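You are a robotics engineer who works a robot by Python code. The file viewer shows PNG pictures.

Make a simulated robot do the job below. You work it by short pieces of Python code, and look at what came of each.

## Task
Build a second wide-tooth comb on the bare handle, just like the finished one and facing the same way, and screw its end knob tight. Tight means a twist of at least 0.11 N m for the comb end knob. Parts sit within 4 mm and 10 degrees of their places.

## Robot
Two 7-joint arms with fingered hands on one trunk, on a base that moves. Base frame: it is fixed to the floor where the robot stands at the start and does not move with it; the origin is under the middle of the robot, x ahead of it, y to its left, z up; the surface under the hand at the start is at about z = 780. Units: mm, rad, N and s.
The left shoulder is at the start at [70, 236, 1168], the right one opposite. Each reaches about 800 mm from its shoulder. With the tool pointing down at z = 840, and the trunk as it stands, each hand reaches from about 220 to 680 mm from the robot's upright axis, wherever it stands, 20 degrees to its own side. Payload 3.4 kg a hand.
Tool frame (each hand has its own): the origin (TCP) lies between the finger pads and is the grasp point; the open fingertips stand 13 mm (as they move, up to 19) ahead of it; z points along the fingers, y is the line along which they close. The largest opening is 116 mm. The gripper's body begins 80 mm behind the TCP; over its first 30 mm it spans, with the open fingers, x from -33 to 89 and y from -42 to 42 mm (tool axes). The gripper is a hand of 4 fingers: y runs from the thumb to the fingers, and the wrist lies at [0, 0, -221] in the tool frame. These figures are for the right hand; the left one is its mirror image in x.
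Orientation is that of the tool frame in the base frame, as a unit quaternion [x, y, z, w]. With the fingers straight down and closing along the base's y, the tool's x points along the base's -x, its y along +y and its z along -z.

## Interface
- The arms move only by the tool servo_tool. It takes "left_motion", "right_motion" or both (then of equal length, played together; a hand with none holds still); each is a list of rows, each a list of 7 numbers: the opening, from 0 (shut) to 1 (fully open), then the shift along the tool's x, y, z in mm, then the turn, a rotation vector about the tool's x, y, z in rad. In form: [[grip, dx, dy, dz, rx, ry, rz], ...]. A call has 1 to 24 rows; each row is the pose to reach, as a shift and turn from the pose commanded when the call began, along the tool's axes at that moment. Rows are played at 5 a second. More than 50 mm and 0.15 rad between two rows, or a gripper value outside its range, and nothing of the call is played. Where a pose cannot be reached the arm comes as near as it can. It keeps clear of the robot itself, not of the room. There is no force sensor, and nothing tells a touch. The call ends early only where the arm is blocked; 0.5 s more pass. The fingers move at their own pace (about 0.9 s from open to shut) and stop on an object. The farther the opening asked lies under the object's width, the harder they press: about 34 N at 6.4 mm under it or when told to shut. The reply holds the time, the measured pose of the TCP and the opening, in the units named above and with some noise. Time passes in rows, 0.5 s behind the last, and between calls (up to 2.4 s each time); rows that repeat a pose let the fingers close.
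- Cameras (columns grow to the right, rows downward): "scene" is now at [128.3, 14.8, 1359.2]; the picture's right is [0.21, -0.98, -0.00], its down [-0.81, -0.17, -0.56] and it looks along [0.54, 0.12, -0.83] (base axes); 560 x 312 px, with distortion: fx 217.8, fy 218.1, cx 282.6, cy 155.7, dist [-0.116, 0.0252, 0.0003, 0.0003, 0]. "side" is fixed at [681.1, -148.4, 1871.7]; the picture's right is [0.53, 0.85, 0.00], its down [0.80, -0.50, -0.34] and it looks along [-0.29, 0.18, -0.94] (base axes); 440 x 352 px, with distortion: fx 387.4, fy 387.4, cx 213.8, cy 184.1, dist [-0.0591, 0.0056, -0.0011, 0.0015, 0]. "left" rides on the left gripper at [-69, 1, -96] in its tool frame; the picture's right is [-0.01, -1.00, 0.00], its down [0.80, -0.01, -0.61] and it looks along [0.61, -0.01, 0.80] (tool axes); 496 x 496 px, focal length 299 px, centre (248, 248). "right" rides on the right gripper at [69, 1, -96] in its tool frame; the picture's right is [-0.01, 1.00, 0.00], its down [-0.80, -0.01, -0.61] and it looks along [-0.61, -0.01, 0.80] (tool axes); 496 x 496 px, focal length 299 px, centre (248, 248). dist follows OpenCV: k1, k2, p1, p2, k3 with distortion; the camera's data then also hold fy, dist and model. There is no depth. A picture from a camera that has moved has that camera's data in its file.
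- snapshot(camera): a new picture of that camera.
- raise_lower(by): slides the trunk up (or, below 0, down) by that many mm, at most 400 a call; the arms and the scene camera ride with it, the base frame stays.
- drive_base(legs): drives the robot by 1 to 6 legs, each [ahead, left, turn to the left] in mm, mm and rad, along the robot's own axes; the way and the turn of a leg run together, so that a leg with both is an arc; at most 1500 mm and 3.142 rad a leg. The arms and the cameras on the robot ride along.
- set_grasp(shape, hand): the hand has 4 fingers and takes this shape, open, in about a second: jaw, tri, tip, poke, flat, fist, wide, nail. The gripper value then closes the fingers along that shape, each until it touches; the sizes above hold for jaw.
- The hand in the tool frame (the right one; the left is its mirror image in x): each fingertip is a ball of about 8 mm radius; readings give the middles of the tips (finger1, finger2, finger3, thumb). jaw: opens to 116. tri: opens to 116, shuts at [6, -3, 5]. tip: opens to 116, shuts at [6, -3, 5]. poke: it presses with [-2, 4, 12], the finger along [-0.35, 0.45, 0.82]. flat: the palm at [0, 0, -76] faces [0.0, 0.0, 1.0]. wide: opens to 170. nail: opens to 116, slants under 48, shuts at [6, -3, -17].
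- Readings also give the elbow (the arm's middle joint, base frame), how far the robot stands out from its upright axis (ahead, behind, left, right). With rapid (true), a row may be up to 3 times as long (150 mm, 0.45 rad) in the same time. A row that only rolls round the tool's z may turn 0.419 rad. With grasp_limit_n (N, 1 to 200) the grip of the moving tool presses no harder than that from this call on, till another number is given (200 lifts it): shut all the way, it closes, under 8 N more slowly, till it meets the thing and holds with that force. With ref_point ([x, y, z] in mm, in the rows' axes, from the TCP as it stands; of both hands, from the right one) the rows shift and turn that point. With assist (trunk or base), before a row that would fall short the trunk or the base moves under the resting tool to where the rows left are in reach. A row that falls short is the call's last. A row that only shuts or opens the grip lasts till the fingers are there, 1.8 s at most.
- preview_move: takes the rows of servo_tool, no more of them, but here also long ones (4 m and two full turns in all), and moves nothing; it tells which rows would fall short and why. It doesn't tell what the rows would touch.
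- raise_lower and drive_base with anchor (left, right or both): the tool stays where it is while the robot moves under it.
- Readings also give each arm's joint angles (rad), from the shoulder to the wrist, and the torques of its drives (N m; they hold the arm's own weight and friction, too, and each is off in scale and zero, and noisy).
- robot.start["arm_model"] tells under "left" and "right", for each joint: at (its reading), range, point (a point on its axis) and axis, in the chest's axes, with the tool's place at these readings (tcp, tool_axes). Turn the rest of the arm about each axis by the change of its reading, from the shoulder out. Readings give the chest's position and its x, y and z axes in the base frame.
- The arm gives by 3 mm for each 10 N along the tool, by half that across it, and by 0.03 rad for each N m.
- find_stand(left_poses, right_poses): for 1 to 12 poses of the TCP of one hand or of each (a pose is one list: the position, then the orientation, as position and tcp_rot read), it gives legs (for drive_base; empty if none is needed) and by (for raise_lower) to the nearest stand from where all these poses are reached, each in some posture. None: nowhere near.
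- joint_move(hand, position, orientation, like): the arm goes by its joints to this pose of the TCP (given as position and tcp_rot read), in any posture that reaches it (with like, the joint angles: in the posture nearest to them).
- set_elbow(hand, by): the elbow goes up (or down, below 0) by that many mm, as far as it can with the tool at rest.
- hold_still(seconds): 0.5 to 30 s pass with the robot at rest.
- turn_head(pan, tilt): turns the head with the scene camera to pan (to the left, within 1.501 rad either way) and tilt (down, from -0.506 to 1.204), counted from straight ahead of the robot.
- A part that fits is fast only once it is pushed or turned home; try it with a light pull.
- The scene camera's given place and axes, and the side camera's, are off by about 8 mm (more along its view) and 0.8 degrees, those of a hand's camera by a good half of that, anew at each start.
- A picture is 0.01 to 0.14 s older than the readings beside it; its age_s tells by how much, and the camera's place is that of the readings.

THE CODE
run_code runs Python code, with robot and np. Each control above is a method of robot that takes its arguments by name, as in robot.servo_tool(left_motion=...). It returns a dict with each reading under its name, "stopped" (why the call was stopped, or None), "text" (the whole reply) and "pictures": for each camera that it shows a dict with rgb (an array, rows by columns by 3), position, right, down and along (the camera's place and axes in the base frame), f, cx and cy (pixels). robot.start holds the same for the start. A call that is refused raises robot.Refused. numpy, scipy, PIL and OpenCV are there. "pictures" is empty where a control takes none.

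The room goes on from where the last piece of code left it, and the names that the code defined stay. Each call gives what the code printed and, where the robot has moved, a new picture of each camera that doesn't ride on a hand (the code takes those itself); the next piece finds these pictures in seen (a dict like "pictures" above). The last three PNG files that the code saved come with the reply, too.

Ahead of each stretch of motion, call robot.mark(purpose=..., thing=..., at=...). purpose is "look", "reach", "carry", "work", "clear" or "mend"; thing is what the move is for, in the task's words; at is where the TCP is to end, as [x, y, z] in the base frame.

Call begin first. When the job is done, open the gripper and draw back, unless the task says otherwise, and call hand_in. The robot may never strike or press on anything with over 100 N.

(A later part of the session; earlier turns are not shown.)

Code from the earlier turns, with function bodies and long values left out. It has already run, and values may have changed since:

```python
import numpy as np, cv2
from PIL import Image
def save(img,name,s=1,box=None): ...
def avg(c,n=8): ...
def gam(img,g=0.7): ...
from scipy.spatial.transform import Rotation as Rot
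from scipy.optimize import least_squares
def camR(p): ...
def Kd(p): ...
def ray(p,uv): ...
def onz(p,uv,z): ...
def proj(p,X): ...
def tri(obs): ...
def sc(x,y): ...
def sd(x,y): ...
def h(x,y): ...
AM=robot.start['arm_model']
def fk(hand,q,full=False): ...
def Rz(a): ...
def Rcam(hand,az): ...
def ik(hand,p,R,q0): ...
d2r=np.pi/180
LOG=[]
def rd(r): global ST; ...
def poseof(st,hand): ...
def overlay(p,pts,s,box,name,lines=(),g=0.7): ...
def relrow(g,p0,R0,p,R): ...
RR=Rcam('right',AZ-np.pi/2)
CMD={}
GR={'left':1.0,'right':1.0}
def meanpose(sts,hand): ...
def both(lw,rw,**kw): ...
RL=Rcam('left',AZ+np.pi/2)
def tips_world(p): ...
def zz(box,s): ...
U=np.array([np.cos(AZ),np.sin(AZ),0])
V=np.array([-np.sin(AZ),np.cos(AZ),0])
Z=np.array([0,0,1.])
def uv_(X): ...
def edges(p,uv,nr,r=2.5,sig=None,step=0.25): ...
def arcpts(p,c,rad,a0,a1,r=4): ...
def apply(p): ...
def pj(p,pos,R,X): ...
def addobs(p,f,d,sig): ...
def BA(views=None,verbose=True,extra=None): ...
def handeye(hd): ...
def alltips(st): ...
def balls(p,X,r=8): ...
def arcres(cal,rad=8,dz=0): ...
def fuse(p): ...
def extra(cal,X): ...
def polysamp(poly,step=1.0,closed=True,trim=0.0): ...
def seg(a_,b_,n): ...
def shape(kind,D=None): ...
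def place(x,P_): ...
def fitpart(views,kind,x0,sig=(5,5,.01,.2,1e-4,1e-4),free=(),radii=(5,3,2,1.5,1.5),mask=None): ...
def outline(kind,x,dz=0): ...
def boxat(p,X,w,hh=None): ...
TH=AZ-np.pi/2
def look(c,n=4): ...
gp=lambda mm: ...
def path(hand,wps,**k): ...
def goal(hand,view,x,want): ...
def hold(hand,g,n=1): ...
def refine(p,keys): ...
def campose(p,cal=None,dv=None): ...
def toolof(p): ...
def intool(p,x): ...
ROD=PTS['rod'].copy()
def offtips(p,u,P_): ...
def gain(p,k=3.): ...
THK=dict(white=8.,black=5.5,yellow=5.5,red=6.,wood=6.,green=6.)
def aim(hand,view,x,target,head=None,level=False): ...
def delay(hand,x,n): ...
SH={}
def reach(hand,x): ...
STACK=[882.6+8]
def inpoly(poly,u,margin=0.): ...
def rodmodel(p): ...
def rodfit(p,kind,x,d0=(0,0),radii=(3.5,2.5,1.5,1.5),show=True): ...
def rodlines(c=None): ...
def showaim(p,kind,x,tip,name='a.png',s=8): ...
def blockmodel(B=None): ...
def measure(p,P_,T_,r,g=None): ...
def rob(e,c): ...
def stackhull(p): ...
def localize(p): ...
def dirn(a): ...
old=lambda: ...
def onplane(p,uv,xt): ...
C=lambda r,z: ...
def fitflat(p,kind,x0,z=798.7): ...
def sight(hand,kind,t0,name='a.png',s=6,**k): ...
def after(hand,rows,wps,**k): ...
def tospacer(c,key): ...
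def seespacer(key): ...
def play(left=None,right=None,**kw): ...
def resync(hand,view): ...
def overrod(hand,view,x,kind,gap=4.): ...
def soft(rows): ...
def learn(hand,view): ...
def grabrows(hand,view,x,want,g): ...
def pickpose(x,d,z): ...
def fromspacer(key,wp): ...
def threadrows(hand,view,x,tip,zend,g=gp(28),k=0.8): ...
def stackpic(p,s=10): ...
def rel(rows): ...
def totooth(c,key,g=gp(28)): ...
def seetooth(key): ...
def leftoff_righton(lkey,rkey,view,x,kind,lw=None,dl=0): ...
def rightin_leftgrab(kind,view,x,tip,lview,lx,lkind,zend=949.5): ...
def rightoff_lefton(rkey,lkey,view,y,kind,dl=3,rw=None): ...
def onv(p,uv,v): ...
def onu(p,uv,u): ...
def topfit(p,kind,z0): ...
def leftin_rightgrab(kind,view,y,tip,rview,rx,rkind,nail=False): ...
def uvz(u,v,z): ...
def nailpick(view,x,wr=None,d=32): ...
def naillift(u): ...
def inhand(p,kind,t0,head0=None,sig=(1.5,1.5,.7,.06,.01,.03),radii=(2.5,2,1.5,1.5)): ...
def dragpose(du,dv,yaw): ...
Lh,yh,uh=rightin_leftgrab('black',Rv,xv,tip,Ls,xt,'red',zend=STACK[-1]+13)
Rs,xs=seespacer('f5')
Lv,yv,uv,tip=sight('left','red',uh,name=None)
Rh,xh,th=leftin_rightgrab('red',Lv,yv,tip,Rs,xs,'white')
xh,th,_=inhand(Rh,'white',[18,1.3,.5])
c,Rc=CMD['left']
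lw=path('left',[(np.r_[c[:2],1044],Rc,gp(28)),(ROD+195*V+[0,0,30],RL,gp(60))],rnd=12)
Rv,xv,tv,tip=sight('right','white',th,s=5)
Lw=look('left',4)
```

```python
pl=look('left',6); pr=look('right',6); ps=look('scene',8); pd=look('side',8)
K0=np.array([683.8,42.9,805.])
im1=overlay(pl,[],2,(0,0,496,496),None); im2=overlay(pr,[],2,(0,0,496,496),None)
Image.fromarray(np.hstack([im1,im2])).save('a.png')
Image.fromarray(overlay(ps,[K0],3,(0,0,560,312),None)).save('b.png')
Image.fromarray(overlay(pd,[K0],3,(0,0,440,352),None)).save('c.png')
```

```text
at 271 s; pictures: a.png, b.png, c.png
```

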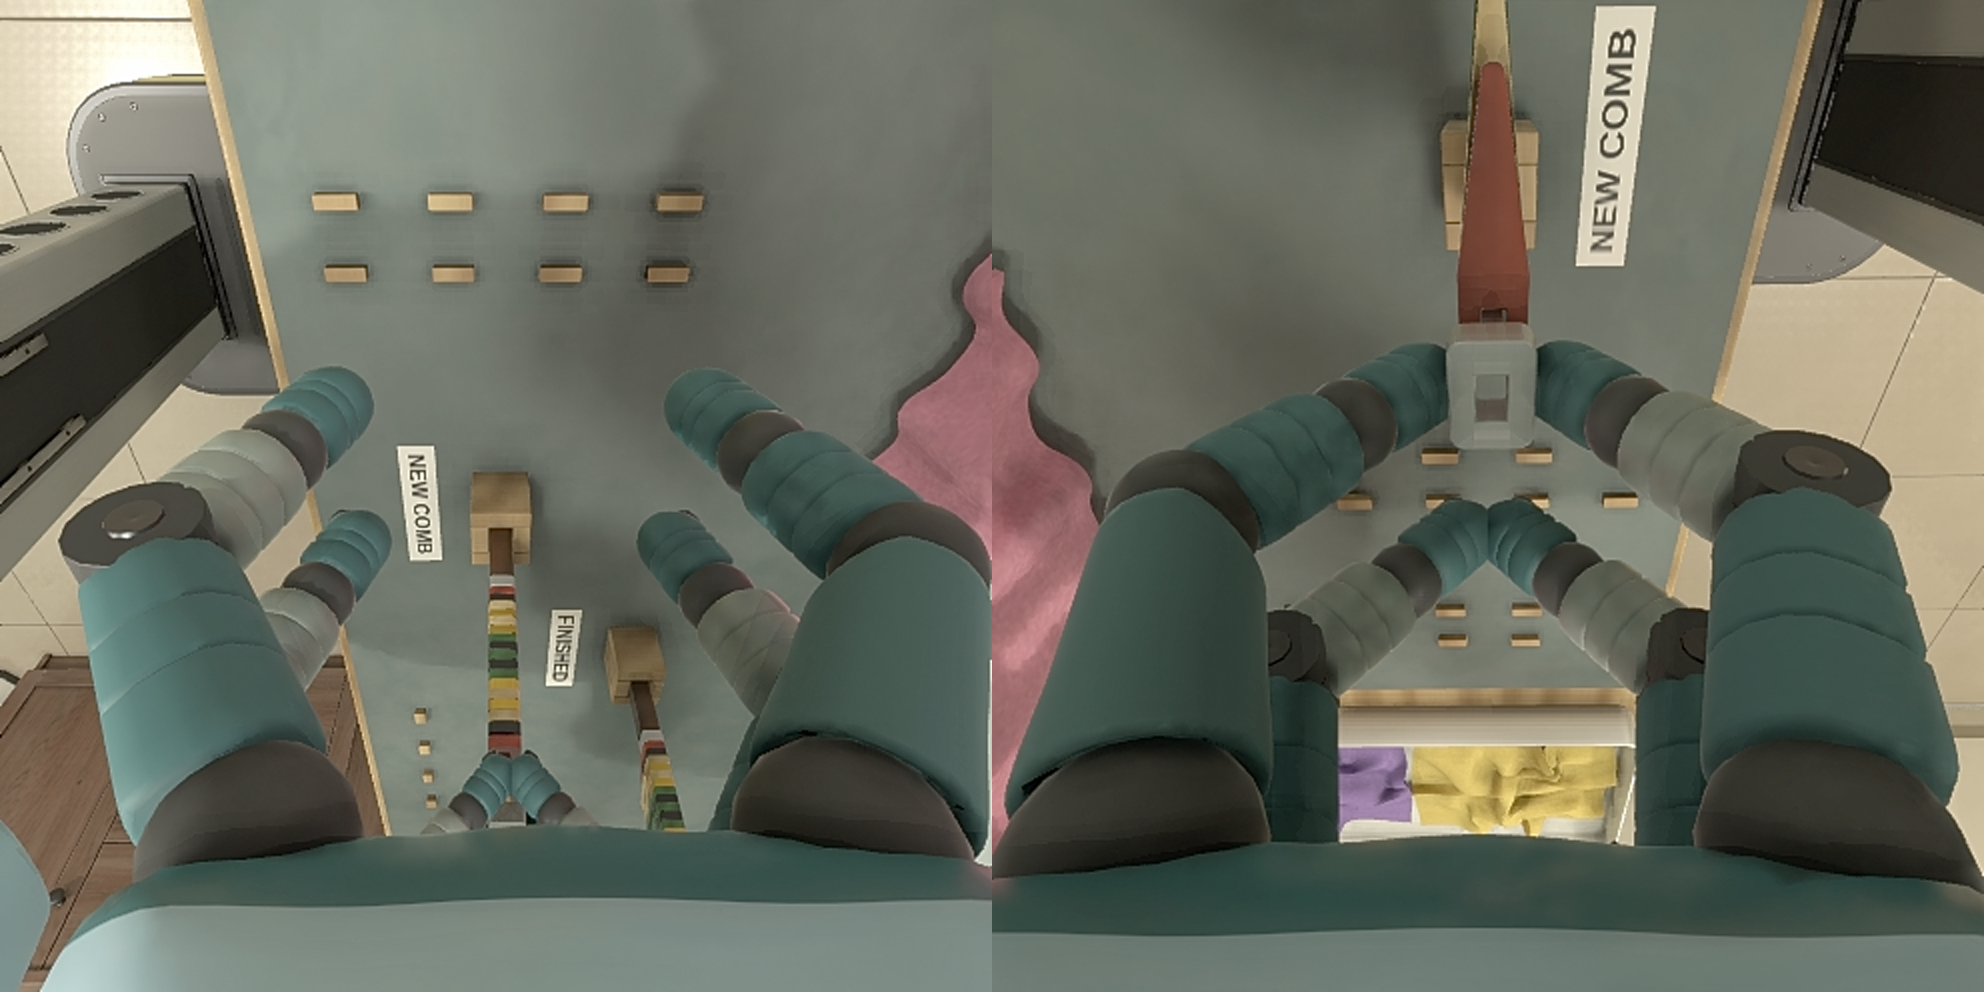

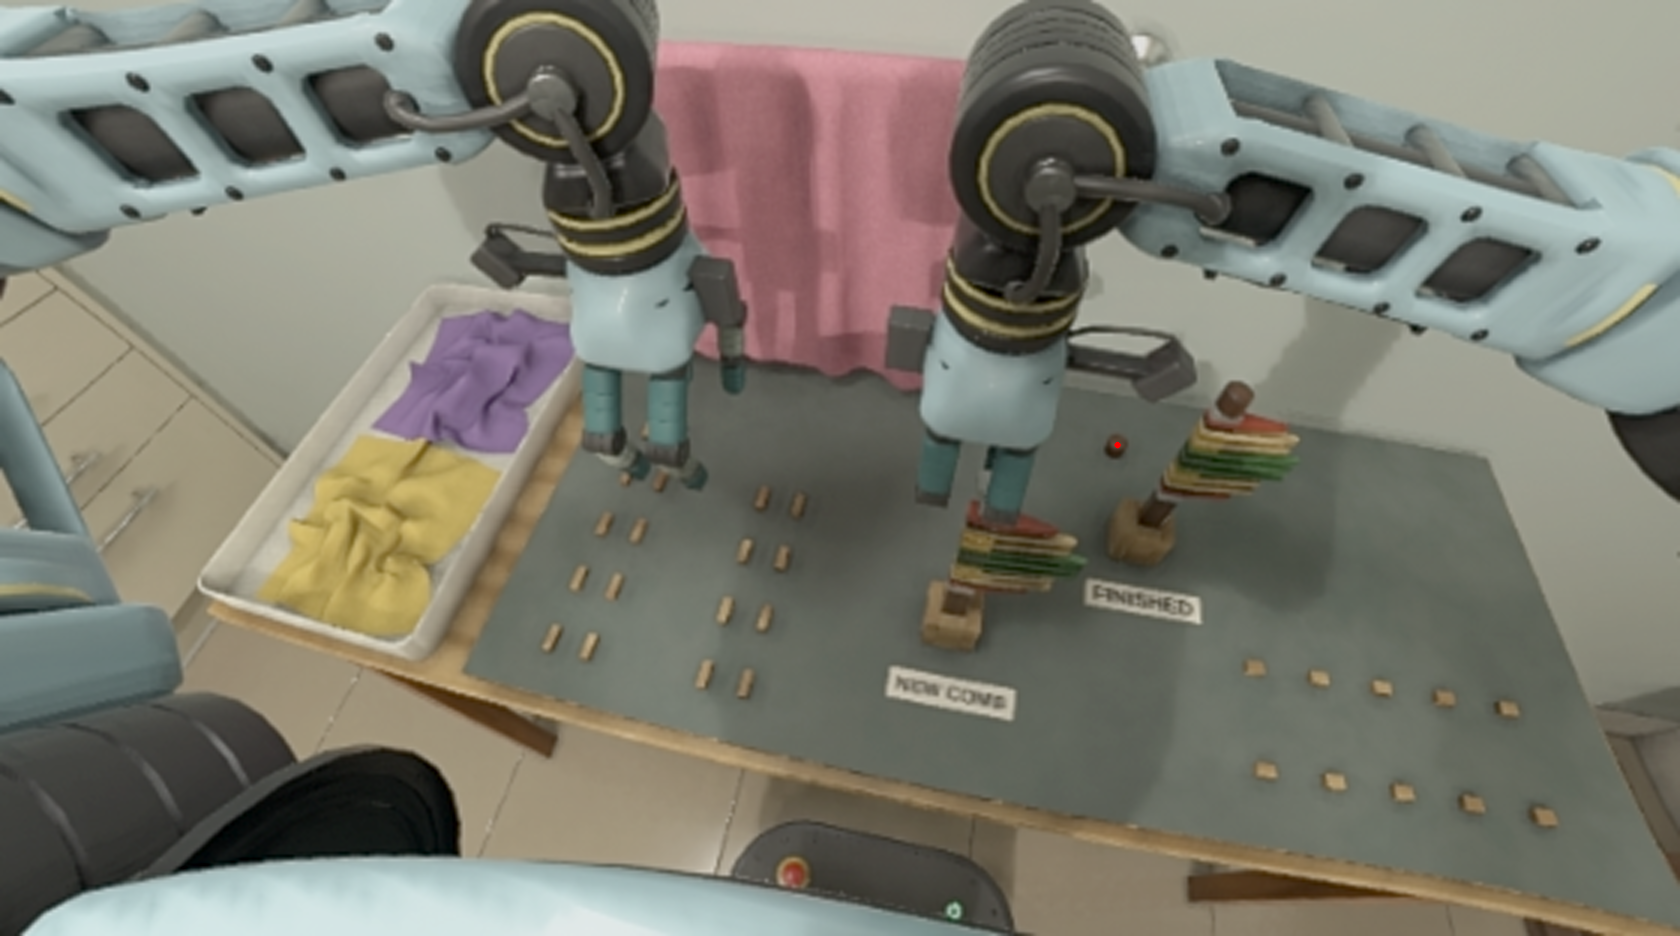

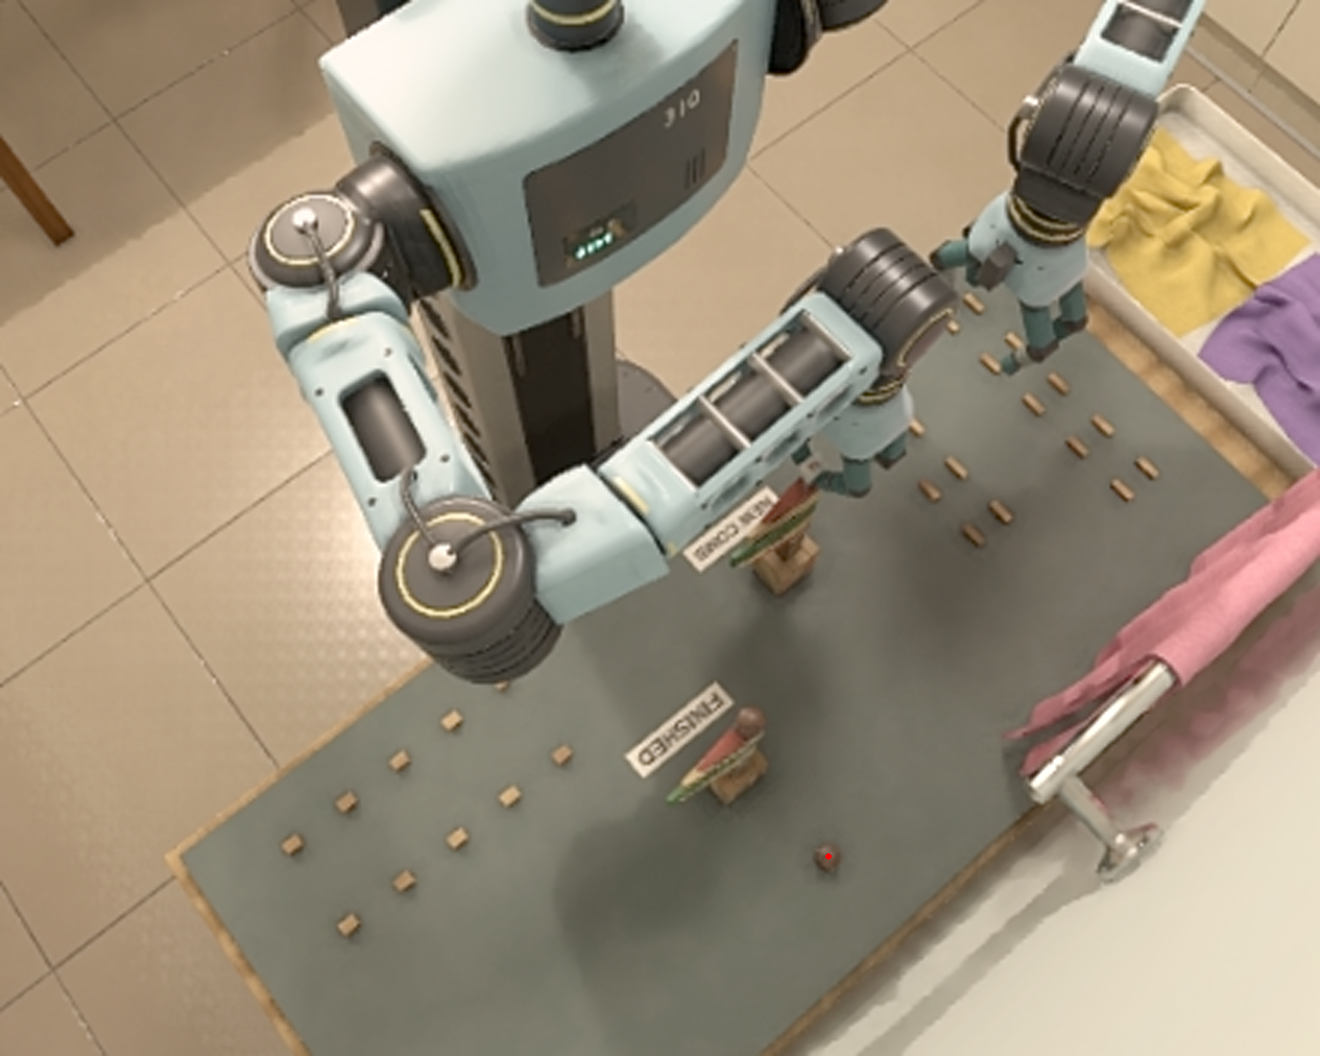

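```python
rows=threadrows('right',Rv,xv,tip,1006.5)
print(np.round([r[0] for r in rows],1),[r[2] for r in rows])
print(THK, STACK[-3:])
rightin_leftgrab('white',Rv,xv,tip,None,None,None,zend=1006.5)
print(ST['right_position'],ST['right_fingertips'])
pl=look('left',6); pr=look('right',6)
Image.fromarray(np.hstack([overlay(pl,[],7,(200,280,310,420),None),overlay(pr,[],7,(190,100,310,240),None)])).save('b.png')
```

```text
[[ 432.6  184.2 1028. ]
 [ 432.6  184.2 1024.1]
 [ 432.6  184.2 1019.9]
 [ 432.6  184.2 1015.9]
 [ 432.6  184.2 1008.4]
 [ 432.6  184.2 1005.9]
 [ 432.6  184.2 1005.9]
 [ 432.6  184.2 1005.9]
 [ 432.6  184.2 1005.9]
 [ 432.6  184.2 1005.9]] [0.0, 0.0, 0.0, 0.0, 0.0, 0.0, 0.0, 0.2413793103448276, 0.2413793103448276, 0.2413793103448276]
{'white': 9.0, 'black': 6.0, 'yellow': 6.0, 'red': 6.0, 'wood': 6.0, 'green': 6.0} [981.6, 989.1, 995.1]
right at [ 433.2  183.6 1006. ] err [ 0.6  -0.62  0.05] mrad [-2.  4.  5.] open 29.4
[[-19.1, 38.1, 4.9], [18.9, 37.5, 4.7], [19.1, -38.3, 3.9], [-19.3, -38.3, 6.1]]
[433.2, 183.6, 1006.0] [[19.0, 22.5, 4.1], [-18.4, 21.8, 5.1], [-18.8, -22.6, 4.7], [18.5, -21.8, 3.8]]
at 274 s; pictures: scene, side, a.png, b.png
```

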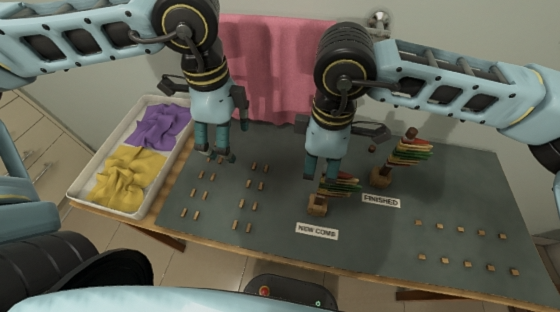

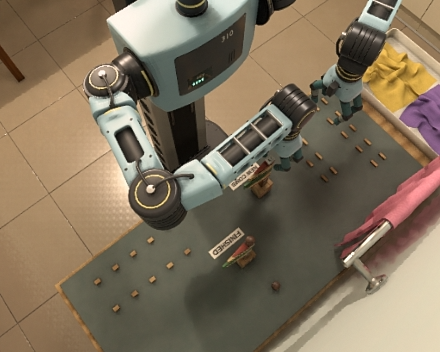

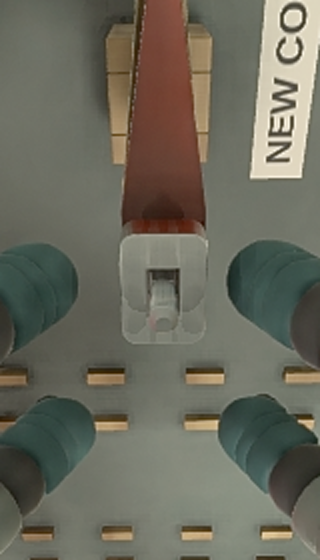

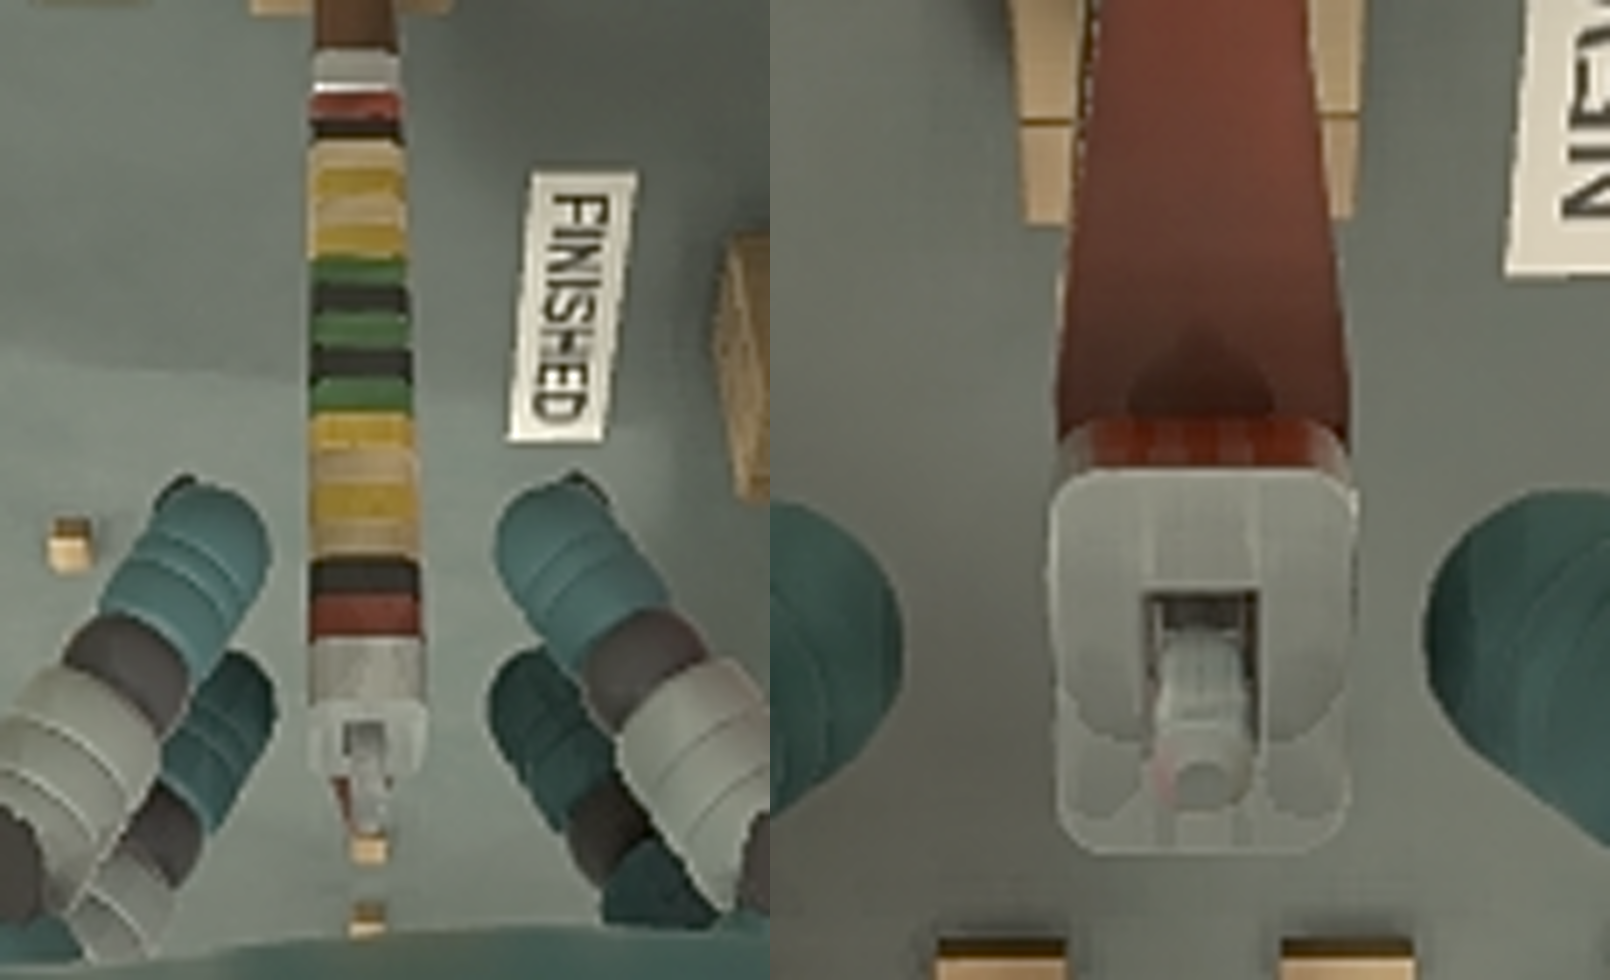

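```python
uv_=lambda X:np.array([np.dot(X,U),np.dot(X,V),X[2]])
for s in LOG:
    try:
        p=np.array(s['right_position']);R=Rot.from_quat(s['right_tcp_rot']).as_matrix();w=p-221*R[:,2];e=np.array(s['right_elbow'])
        c=np.array(s['chest position']);A=np.array(s['chest axes']);sh=SH['right']+[0,0,c[2]-SH['right'][2]]
        d=(w-sh)/np.linalg.norm(w-sh);up=Z-d*d[2];up/=np.linalg.norm(up);out=np.cross(d,up);ee=e-sh
        if s['t']>30: print(s['t'],uv_(p).round(),uv_(e).round(),'reach',round(np.linalg.norm(w-sh)),'swivel',round(np.degrees(np.arctan2(ee@out,ee@up))),'chest',c[2])
    except Exception as ex: pass
```

```text
31.6 [ 371. -149.  808.] [ 209. -380. 1145.] reach 254 swivel 82 chest 1166.2
34.1 [ 448. -103. 1047.] [ 292. -354. 1196.] reach 303 swivel 94 chest 1169.7
35.0 [ 448. -103. 1046.] [ 292. -354. 1196.] reach 303 swivel 94 chest 1169.7
38.8 [ 450. -102. 1046.] [ 288. -354. 1199.] reach 304 swivel 93 chest 1173.5
40.2 [ 450. -102. 1046.] [ 288. -354. 1199.] reach 304 swivel 93 chest 1173.5
42.5 [ 450. -103. 1046.] [ 290. -353. 1196.] reach 304 swivel 94 chest 1173.0
44.0 [ 450. -103. 1046.] [ 288. -353. 1197.] reach 304 swivel 93 chest 1171.0
45.3 [ 450. -102. 1046.] [ 290. -354. 1193.] reach 304 swivel 94 chest 1170.8
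46.6 [ 450. -103. 1047.] [ 288. -353. 1196.] reach 304 swivel 93 chest 1172.3
48.2 [ 449. -103. 1048.] [ 289. -352. 1198.] reach 303 swivel 93 chest 1172.0
49.7 [ 449. -104. 1048.] [ 288. -355. 1198.] reach 304 swivel 93 chest 1171.1
50.7 [ 450. -104. 1047.] [ 288. -355. 1198.] reach 303 swivel 93 chest 1174.0
51.6 [ 449. -104. 1047.] [ 288. -355. 1198.] reach 303 swivel 93 chest 1173.9
53.8 [ 449. -104. 1047.] [ 288. -355. 1198.] reach 303 swivel 93 chest 1173.9
55.2 [ 449. -104. 1047.] [ 288. -355. 1198.] reach 303 swivel 93 chest 1174.0
56.3 [ 449. -104. 1047.] [ 288. -355. 1198.] reach 302 swivel 93 chest 1174.1
57.1 [ 449. -104. 1047.] [ 288. -355. 1198.] reach 302 swivel 93 chest 1174.0
58.6 [ 449. -104. 1047.] [ 288. -355. 1198.] reach 303 swivel 93 chest 1173.9
61.0 [ 449. -104. 1047.] [ 289. -353. 1202.] reach 302 swivel 93 chest 1174.8
62.3 [ 449. -104. 1047.] [ 289. -353. 1202.] reach 302 swivel 93 chest 1174.8
63.3 [ 449. -104. 1047.] [ 289. -353. 1201.] reach 302 swivel 93 chest 1174.8
65.1 [ 449. -104. 1047.] [ 288. -354. 1200.] reach 302 swivel 93 chest 1174.8
69.0 [ 455.  132. 1023.] [ 427. -170. 1218.] reach 386 swivel 87 chest 1175.1
70.2 [ 450.  130. 1026.] [ 428. -172. 1218.] reach 381 swivel 87 chest 1175.1
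74.5 [451. 131. 951.] [ 427. -173. 1182.] reach 376 swivel 88 chest 1175.1
78.1 [ 369. -215.  830.] [ 149. -386. 1170.] reach 262 swivel 79 chest 1171.2
81.9 [ 372. -209.  809.] [ 166. -386. 1166.] reach 273 swivel 77 chest 1173.4
86.2 [ 372. -209.  809.] [ 164. -386. 1165.] reach 272 swivel 77 chest 1172.4
89.6 [ 371. -209.  809.] [ 161. -385. 1163.] reach 271 swivel 78 chest 1169.6
91.0 [ 371. -209.  809.] [ 161. -385. 1163.] reach 271 swivel 78 chest 1169.6
92.9 [ 371. -209.  809.] [ 163. -386. 1161.] reach 271 swivel 78 chest 1169.7
93.7 [ 371. -209.  809.] [ 163. -386. 1161.] reach 271 swivel 78 chest 1169.7
95.3 [ 371. -209.  809.] [ 165. -384. 1163.] reach 271 swivel 77 chest 1169.6
99.7 [ 454.  130. 1028.] [ 427. -170. 1221.] reach 385 swivel 87 chest 1176.0
103.9 [452. 130. 949.] [ 434. -175. 1186.] reach 378 swivel 87 chest 1176.0
108.6 [ 371. -271.  828.] [ 114. -380. 1178.] reach 292 swivel 76 chest 1171.1
112.2 [ 371. -271.  808.] [ 125. -381. 1176.] reach 301 swivel 74 chest 1171.1
113.1 [ 371. -271.  808.] [ 125. -381. 1176.] reach 301 swivel 74 chest 1171.1
117.8 [ 454.  129. 1028.] [ 430. -174. 1219.] reach 384 swivel 87 chest 1175.0
122.0 [450. 131. 949.] [ 430. -177. 1186.] reach 374 swivel 87 chest 1174.5
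126.9 [ 370. -331.  830.] [  96. -378. 1178.] reach 327 swivel 75 chest 1171.1
131.1 [ 372. -330.  805.] [ 110. -378. 1176.] reach 338 swivel 72 chest 1171.8
136.0 [ 449.  129. 1029.] [ 426. -177. 1225.] reach 381 swivel 85 chest 1173.2
140.1 [450. 130. 948.] [ 430. -177. 1185.] reach 375 swivel 87 chest 1174.1
144.5 [ 462. -150.  829.] [ 264. -365. 1147.] reach 327 swivel 84 chest 1174.5
148.7 [ 460. -152.  807.] [ 269. -363. 1141.] reach 335 swivel 82 chest 1174.5
153.1 [ 450.  128. 1028.] [ 426. -173. 1223.] reach 380 swivel 86 chest 1175.5
157.2 [451. 128. 959.] [ 429. -176. 1193.] reach 373 swivel 86 chest 1175.5
161.8 [ 461. -212.  831.] [ 225. -379. 1155.] reach 339 swivel 81 chest 1173.7
165.7 [ 460. -211.  807.] [ 231. -375. 1149.] reach 346 swivel 80 chest 1173.7
166.6 [ 460. -211.  807.] [ 231. -375. 1149.] reach 346 swivel 80 chest 1173.7
171.8 [ 450.  129. 1026.] [ 424. -173. 1224.] reach 380 swivel 85 chest 1176.3
175.3 [451. 129. 970.] [ 431. -175. 1198.] reach 375 swivel 86 chest 1176.3
180.3 [ 460. -269.  831.] [ 197. -384. 1164.] reach 360 swivel 79 chest 1174.3
184.1 [ 462. -273.  807.] [ 205. -380. 1157.] reach 371 swivel 77 chest 1174.2
185.8 [ 462. -273.  807.] [ 205. -380. 1157.] reach 371 swivel 77 chest 1174.2
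189.3 [ 462. -273.  807.] [ 205. -380. 1157.] reach 372 swivel 77 chest 1175.9
192.7 [ 462. -273.  807.] [ 207. -380. 1154.] reach 371 swivel 77 chest 1173.7
197.5 [ 462. -273.  807.] [ 207. -380. 1154.] reach 371 swivel 77 chest 1173.7
202.3 [ 449.  130. 1029.] [ 422. -177. 1231.] reach 381 swivel 84 chest 1173.9
205.6 [451. 127. 984.] [ 428. -177. 1209.] reach 374 swivel 84 chest 1173.9
210.2 [ 462. -330.  829.] [ 184. -385. 1169.] reach 394 swivel 76 chest 1176.8
213.3 [ 462. -331.  807.] [ 192. -385. 1164.] reach 401 swivel 74 chest 1176.8
215.0 [ 462. -331.  807.] [ 192. -385. 1164.] reach 401 swivel 74 chest 1176.8
218.1 [ 462. -331.  807.] [ 193. -383. 1164.] reach 401 swivel 74 chest 1175.4
220.8 [ 462. -331.  807.] [ 190. -383. 1162.] reach 400 swivel 74 chest 1172.8
225.8 [ 462. -331.  807.] [ 191. -382. 1161.] reach 400 swivel 75 chest 1173.5
227.7 [ 462. -331.  807.] [ 191. -382. 1161.] reach 400 swivel 75 chest 1173.5
231.7 [ 462. -331.  807.] [ 191. -382. 1161.] reach 400 swivel 75 chest 1173.5
235.3 [ 461. -331.  807.] [ 191. -382. 1161.] reach 400 swivel 75 chest 1174.3
237.5 [ 462. -331.  807.] [ 191. -382. 1161.] reach 401 swivel 75 chest 1174.9
241.2 [ 462. -331.  807.] [ 191. -385. 1159.] reach 400 swivel 75 chest 1172.3
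245.2 [ 462. -331.  807.] [ 191. -385. 1159.] reach 400 swivel 75 chest 1172.3
250.3 [ 453.  128. 1028.] [ 422. -178. 1229.] reach 383 swivel 84 chest 1174.2
251.2 [ 453.  128. 1028.] [ 422. -178. 1229.] reach 383 swivel 84 chest 1174.2
254.3 [ 453.  128. 1028.] [ 423. -175. 1229.] reach 383 swivel 84 chest 1175.6
257.6 [453. 129. 994.] [ 426. -175. 1215.] reach 378 swivel 84 chest 1175.6
262.5 [ 463. -390.  832.] [ 177. -387. 1168.] reach 429 swivel 75 chest 1173.9
265.6 [ 461. -393.  808.] [ 185. -384. 1163.] reach 437 swivel 73 chest 1173.9
270.9 [ 452.  128. 1032.] [ 424. -173. 1212.] reach 384 swivel 89 chest 1172.2
273.7 [ 453.  127. 1006.] [ 429. -175. 1203.] reach 379 swivel 88 chest 1172.2
at 274 s; pictures: none, as the robot has not moved
```

```python
CH=np.array(ST['chest position']); CA=np.array(ST['chest axes']).T
def ikw(p,R,sw,q0,dz=0,du=0):
    c=CH+[0,0,dz]+du*U; pl=CA.T@(p-c); Rl=CA.T@R; rg=np.array(AM['right']['range'])
    def swv(pts):
        sh,e,w=pts[1],pts[3],pts[5]; d=(w-sh)/np.linalg.norm(w-sh);up=Z-d*d[2];up/=np.linalg.norm(up);out=np.cross(d,up);return np.arctan2((e-sh)@out,(e-sh)@up)
    def f(q):
        pp,R_,pts=fk('right',q,True); return np.r_[pp-pl,300*Rot.from_matrix(R_@Rl.T).as_rotvec(),50*(swv(pts)-sw*d2r)]
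    s=least_squares(f,q0,bounds=(rg[:,0],rg[:,1])); pts=fk('right',s.x,True)[2]
    return s.x,np.linalg.norm(s.fun),pts@CA.T+c
FC=np.array([uvz(570,-60,1015)]+[uvz(570,v,997) for v in range(-60,-115,-10)]+[uvz(570,v,985) for v in range(-60,-140,-10)])
def clear(pts):
    a,b=pts[4],pts[5]; d=b-a; t=np.clip((FC-a)@d/(d@d),0,1); return np.linalg.norm(FC-a-t[:,None]*d,axis=1).min()
q0=np.array(ST['right_joint angles'])
KN=np.array([683.8,42.9,0]); pk=KN+19*V+[0,0,809]
for dz in (0,30,50,70):
  for sw in (75,60,45,30,15):
    q,e,pts=ikw(pk,RR,sw,q0,dz)
    print(dz,sw,'err %.1f'%e,q.round(2),'elbow',uv_(pts[3]).round(),'clear axis %.0f'%clear(pts),'reach %.0f'%np.linalg.norm(pts[5]-pts[1]))
```

```text
0 75 err 0.0 [ 1.44  0.29 -1.88  0.88 -1.44  1.22  0.59] elbow [ 429. -161. 1130.] clear axis 63 reach 546
0 60 err 0.0 [ 1.55  0.24 -2.15  0.88 -1.19  1.12  0.56] elbow [ 434. -151. 1153.] clear axis 71 reach 546
0 45 err 0.0 [ 1.65  0.17 -2.4   0.88 -0.92  1.03  0.5 ] elbow [ 437. -134. 1172.] clear axis 77 reach 546
0 30 err 4.1 [ 1.7   0.1  -2.57  0.88 -0.73  0.98  0.44] elbow [ 437. -121. 1183.] clear axis 81 reach 546
0 15 err 17.2 [ 1.69  0.1  -2.57  0.88 -0.72  0.98  0.44] elbow [ 438. -120. 1182.] clear axis 81 reach 547
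30 75 err 0.0 [ 1.38  0.25 -1.89  0.79 -1.45  1.18  0.55] elbow [ 428. -149. 1142.] clear axis 65 reach 555
30 60 err 0.0 [ 1.48  0.2  -2.15  0.79 -1.19  1.09  0.52] elbow [ 433. -139. 1162.] clear axis 72 reach 555
30 45 err 0.0 [ 1.56  0.13 -2.4   0.79 -0.92  1.01  0.47] elbow [ 436. -125. 1178.] clear axis 78 reach 555
30 30 err 4.4 [ 1.6   0.08 -2.57  0.79 -0.73  0.96  0.42] elbow [ 437. -113. 1187.] clear axis 82 reach 555
30 15 err 17.4 [ 1.6   0.07 -2.57  0.78 -0.73  0.96  0.41] elbow [ 437. -113. 1186.] clear axis 82 reach 555
50 75 err 0.0 [ 1.33  0.21 -1.89  0.71 -1.44  1.16  0.51] elbow [ 426. -138. 1150.] clear axis 66 reach 561
50 60 err 0.0 [ 1.42  0.16 -2.15  0.71 -1.18  1.07  0.49] elbow [ 431. -129. 1166.] clear axis 73 reach 561
50 45 err 0.0 [ 1.49  0.1  -2.4   0.71 -0.91  1.    0.44] elbow [ 434. -117. 1180.] clear axis 79 reach 561
50 30 err 4.5 [ 1.53  0.05 -2.57  0.71 -0.72  0.96  0.39] elbow [ 436. -107. 1188.] clear axis 82 reach 561
50 15 err 17.6 [ 1.53  0.05 -2.57  0.7  -0.72  0.96  0.39] elbow [ 436. -107. 1187.] clear axis 82 reach 562
70 75 err 0.0 [ 1.28  0.15 -1.89  0.6  -1.43  1.13  0.46] elbow [ 424. -123. 1156.] clear axis 67 reach 568
70 60 err 0.0 [ 1.36  0.12 -2.15  0.6  -1.17  1.06  0.44] elbow [ 428. -116. 1169.] clear axis 73 reach 568
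70 45 err 0.0 [ 1.42  0.06 -2.4   0.6  -0.89  1.    0.4 ] elbow [ 431. -107. 1180.] clear axis 78 reach 568
70 30 err 4.7 [ 1.45  0.02 -2.57  0.6  -0.71  0.97  0.36] elbow [ 432.  -99. 1185.] clear axis 81 reach 568
70 15 err 17.8 [ 1.45  0.02 -2.57  0.59 -0.71  0.97  0.35] elbow [ 432.  -99. 1185.] clear axis 81 reach 569
at 274 s; pictures: none, as the robot has not moved
```

```python
ps=look('scene',8); pd=look('side',8)
z3=zz((0,0),3)
print('rail end',uv_(onz(pd,z3(1038,792),1148)),'rail at towel',uv_(onz(pd,z3(1165,675),1148)),'rosette',uv_(onz(pd,z3(1130,852),1148)))
CH=np.array(ST['chest position']); CA=np.array(ST['chest axes']).T
pts=fk('right',np.array(ST['right_joint angles']),True)[2]@CA.T+CH
a,b=pts[4],pts[5]; d=(b-a)/np.linalg.norm(b-a); e1=np.cross(d,Z); e1/=np.linalg.norm(e1); e2=np.cross(e1,d)
L=[np.array([a+s1*e1*30+s2*e2*35,b+s1*e1*30+s2*e2*35]) for s1 in(-1,1) for s2 in (-1,1)]
an=np.linspace(0,2*np.pi,25)
L+=[b-k*d+40*(np.outer(np.cos(an),e1)+np.outer(np.sin(an),e2)) for k in (60,120,180)]
overlay(ps,[a,b],5,(280,0,560,170),'a.png',L); overlay(pd,[a,b],6,(120,50,340,240),'b.png',L)
pr=look('right',8); localize(pr)
for z0 in (1003,1006):
    x,i=fitpart([gain(pr,2)],'white',[*ROD[:2],z0,TH],sig=(1,1,4,.05,.02,.04),mask=offtips); print(x[:3],x[3:]/d2r,i)
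WT=x.copy()
overlay(pr,[],10,(210,150,290,235),'c.png',outline('white',x)+rodlines(ROD))
```

```text
rail end [ 730.14   21.38 1148.  ] rail at towel [ 730.57  137.17 1148.  ] rosette [ 791.76   38.53 1148.  ]
dv [-0.51 -0.07 -0.06] [-0.02  0.3  -0.18] n 31
[ 433.43  164.39 1006.05] [-82.6   -0.18   4.28] {'D': {}, 'inl': 0.71, 'med': 0.2}
[ 433.43  164.33 1006.17] [-82.62  -0.19   4.15] {'D': {}, 'inl': 0.71, 'med': 0.19}
at 274 s; pictures: a.png, b.png, c.png
```

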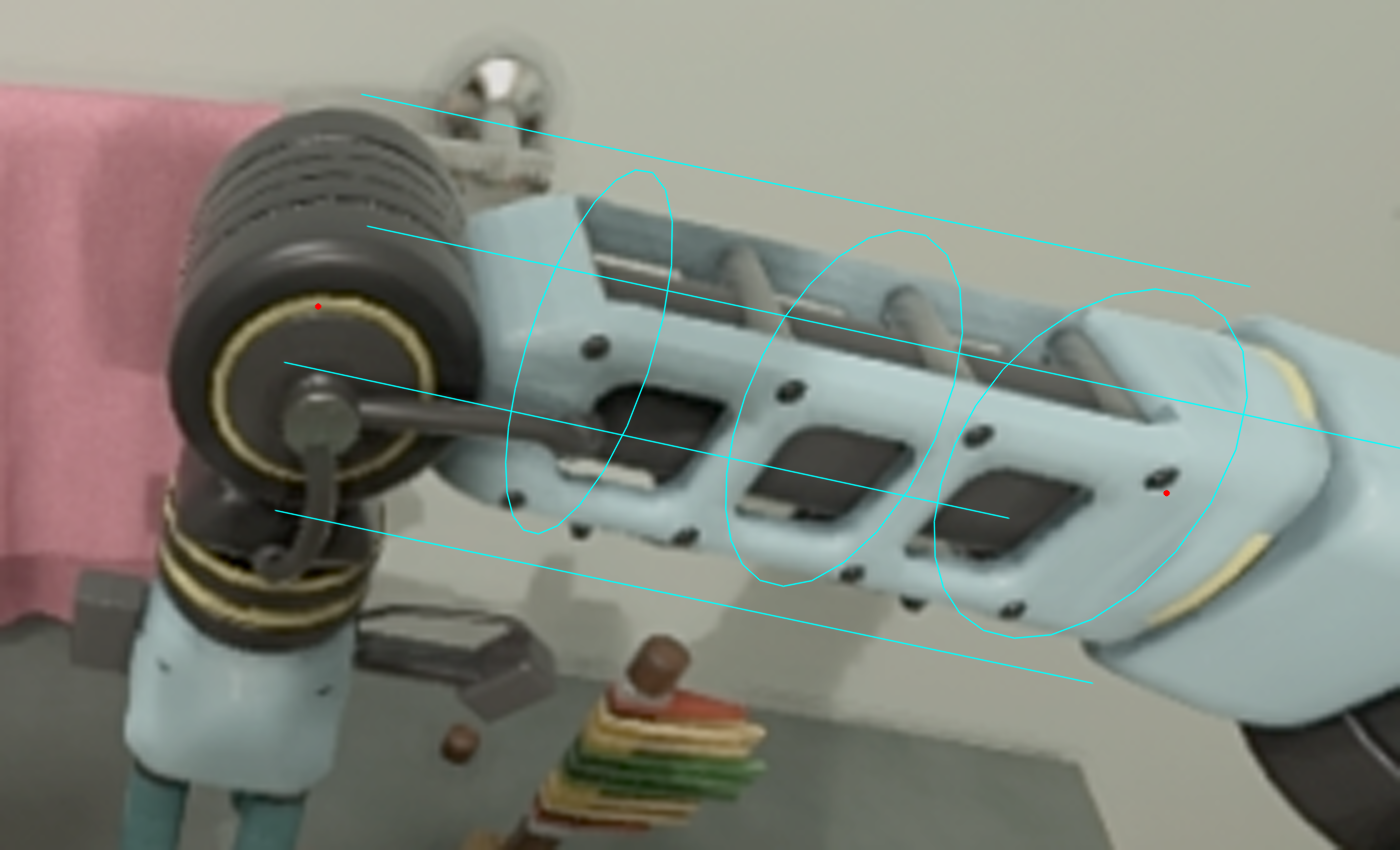

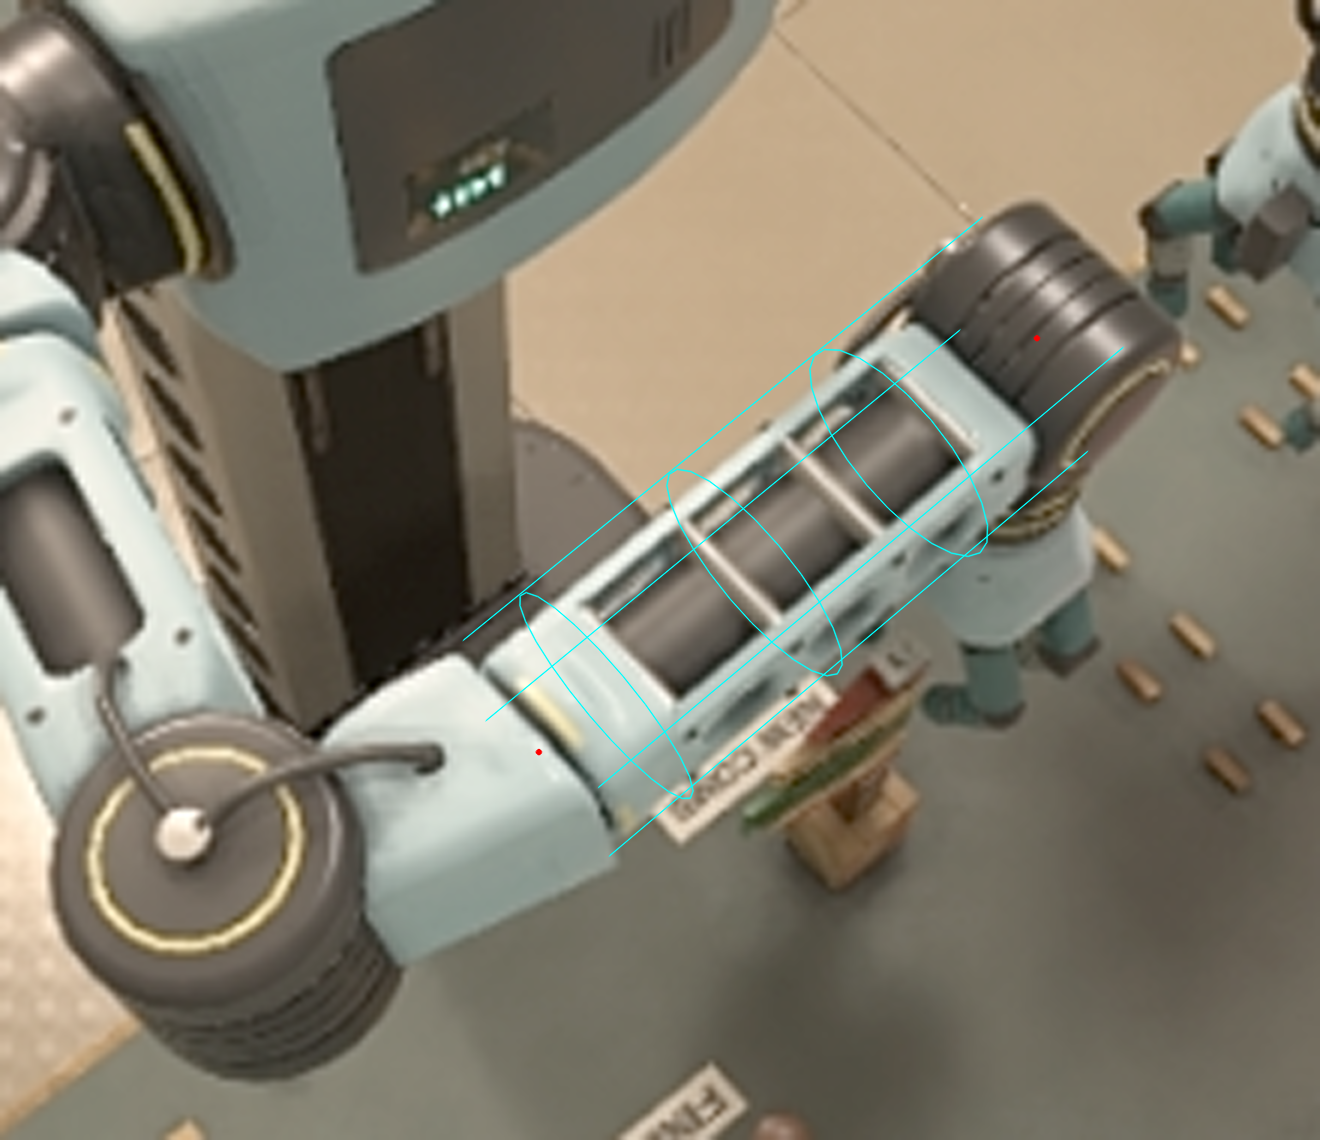

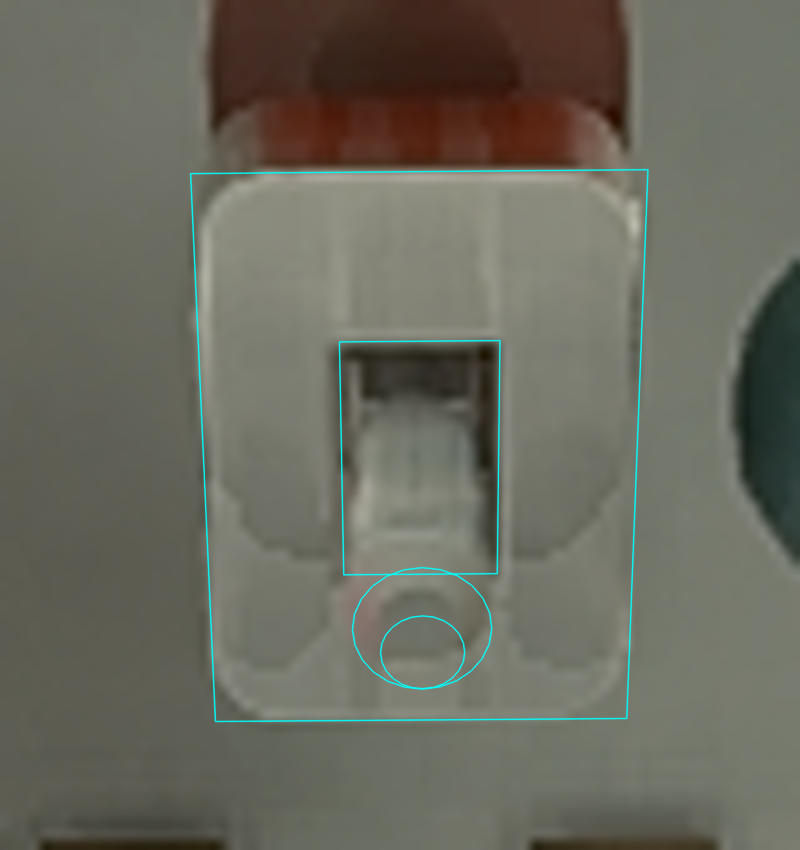

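```python
g=gp(34); c=CMD['right'][0]
wps=[(np.r_[c[:2],1052],RR,g),(uvz(560,75,1045),RR,g),(uvz(648,-15,985),RR,g),(uvz(662,-36,915),RR,g),(np.r_[(KN+19*V)[:2],852],RR,g)]
rows=soft(path('right',wps,rnd=12))
print(np.array([uv_(r[0]) for r in rows]).round().tolist(),reach('right',rows))
lrows=path('left',[(uvz(450,315,1088),RL,GR['left'])],n=6)
robot.mark(purpose='reach',thing='comb end knob',at=rows[-1][0].tolist())
play(lrows,rows)
print(uv_(np.array(ST['right_elbow'])),ST['right_joint angles'],ST['chest position'])
pr=look('right',8)
overlay(pr,[],2,(0,0,496,496),'a.png')
overlay(pr,[],12,boxat(pr,KN+[0,0,803],80),'b.png')
```

```text
[[453.0, 128.0, 1022.0], [458.0, 125.0, 1048.0], [490.0, 109.0, 1050.0], [526.0, 92.0, 1047.0], [560.0, 73.0, 1043.0], [586.0, 48.0, 1027.0], [612.0, 22.0, 1010.0], [637.0, -3.0, 993.0], [652.0, -21.0, 964.0], [660.0, -32.0, 927.0], [671.0, -32.0, 889.0], [679.0, -27.0, 864.0], [682.0, -26.0, 856.0], [684.0, -25.0, 852.0]] [382 390 407 427 448 459 472 488 498 504 518 530 534 536]
left at [ 406.5  369.5 1089. ] err [ 0.17 -0.13  1.  ] mrad [ 2. -1. -1.] open 59.2
right at [681.1  62.9 852.6] err [-0.29  1.15  0.6 ] mrad [-2.  4.  1.] open 35.0
[ 422.97 -179.9  1127.6 ] [1.398, 0.365, -1.599, 0.995, -1.658, 1.407, 0.639] [79.9, 138.8, 1175.0]
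at 278 s; pictures: scene, side, a.png, b.png
```

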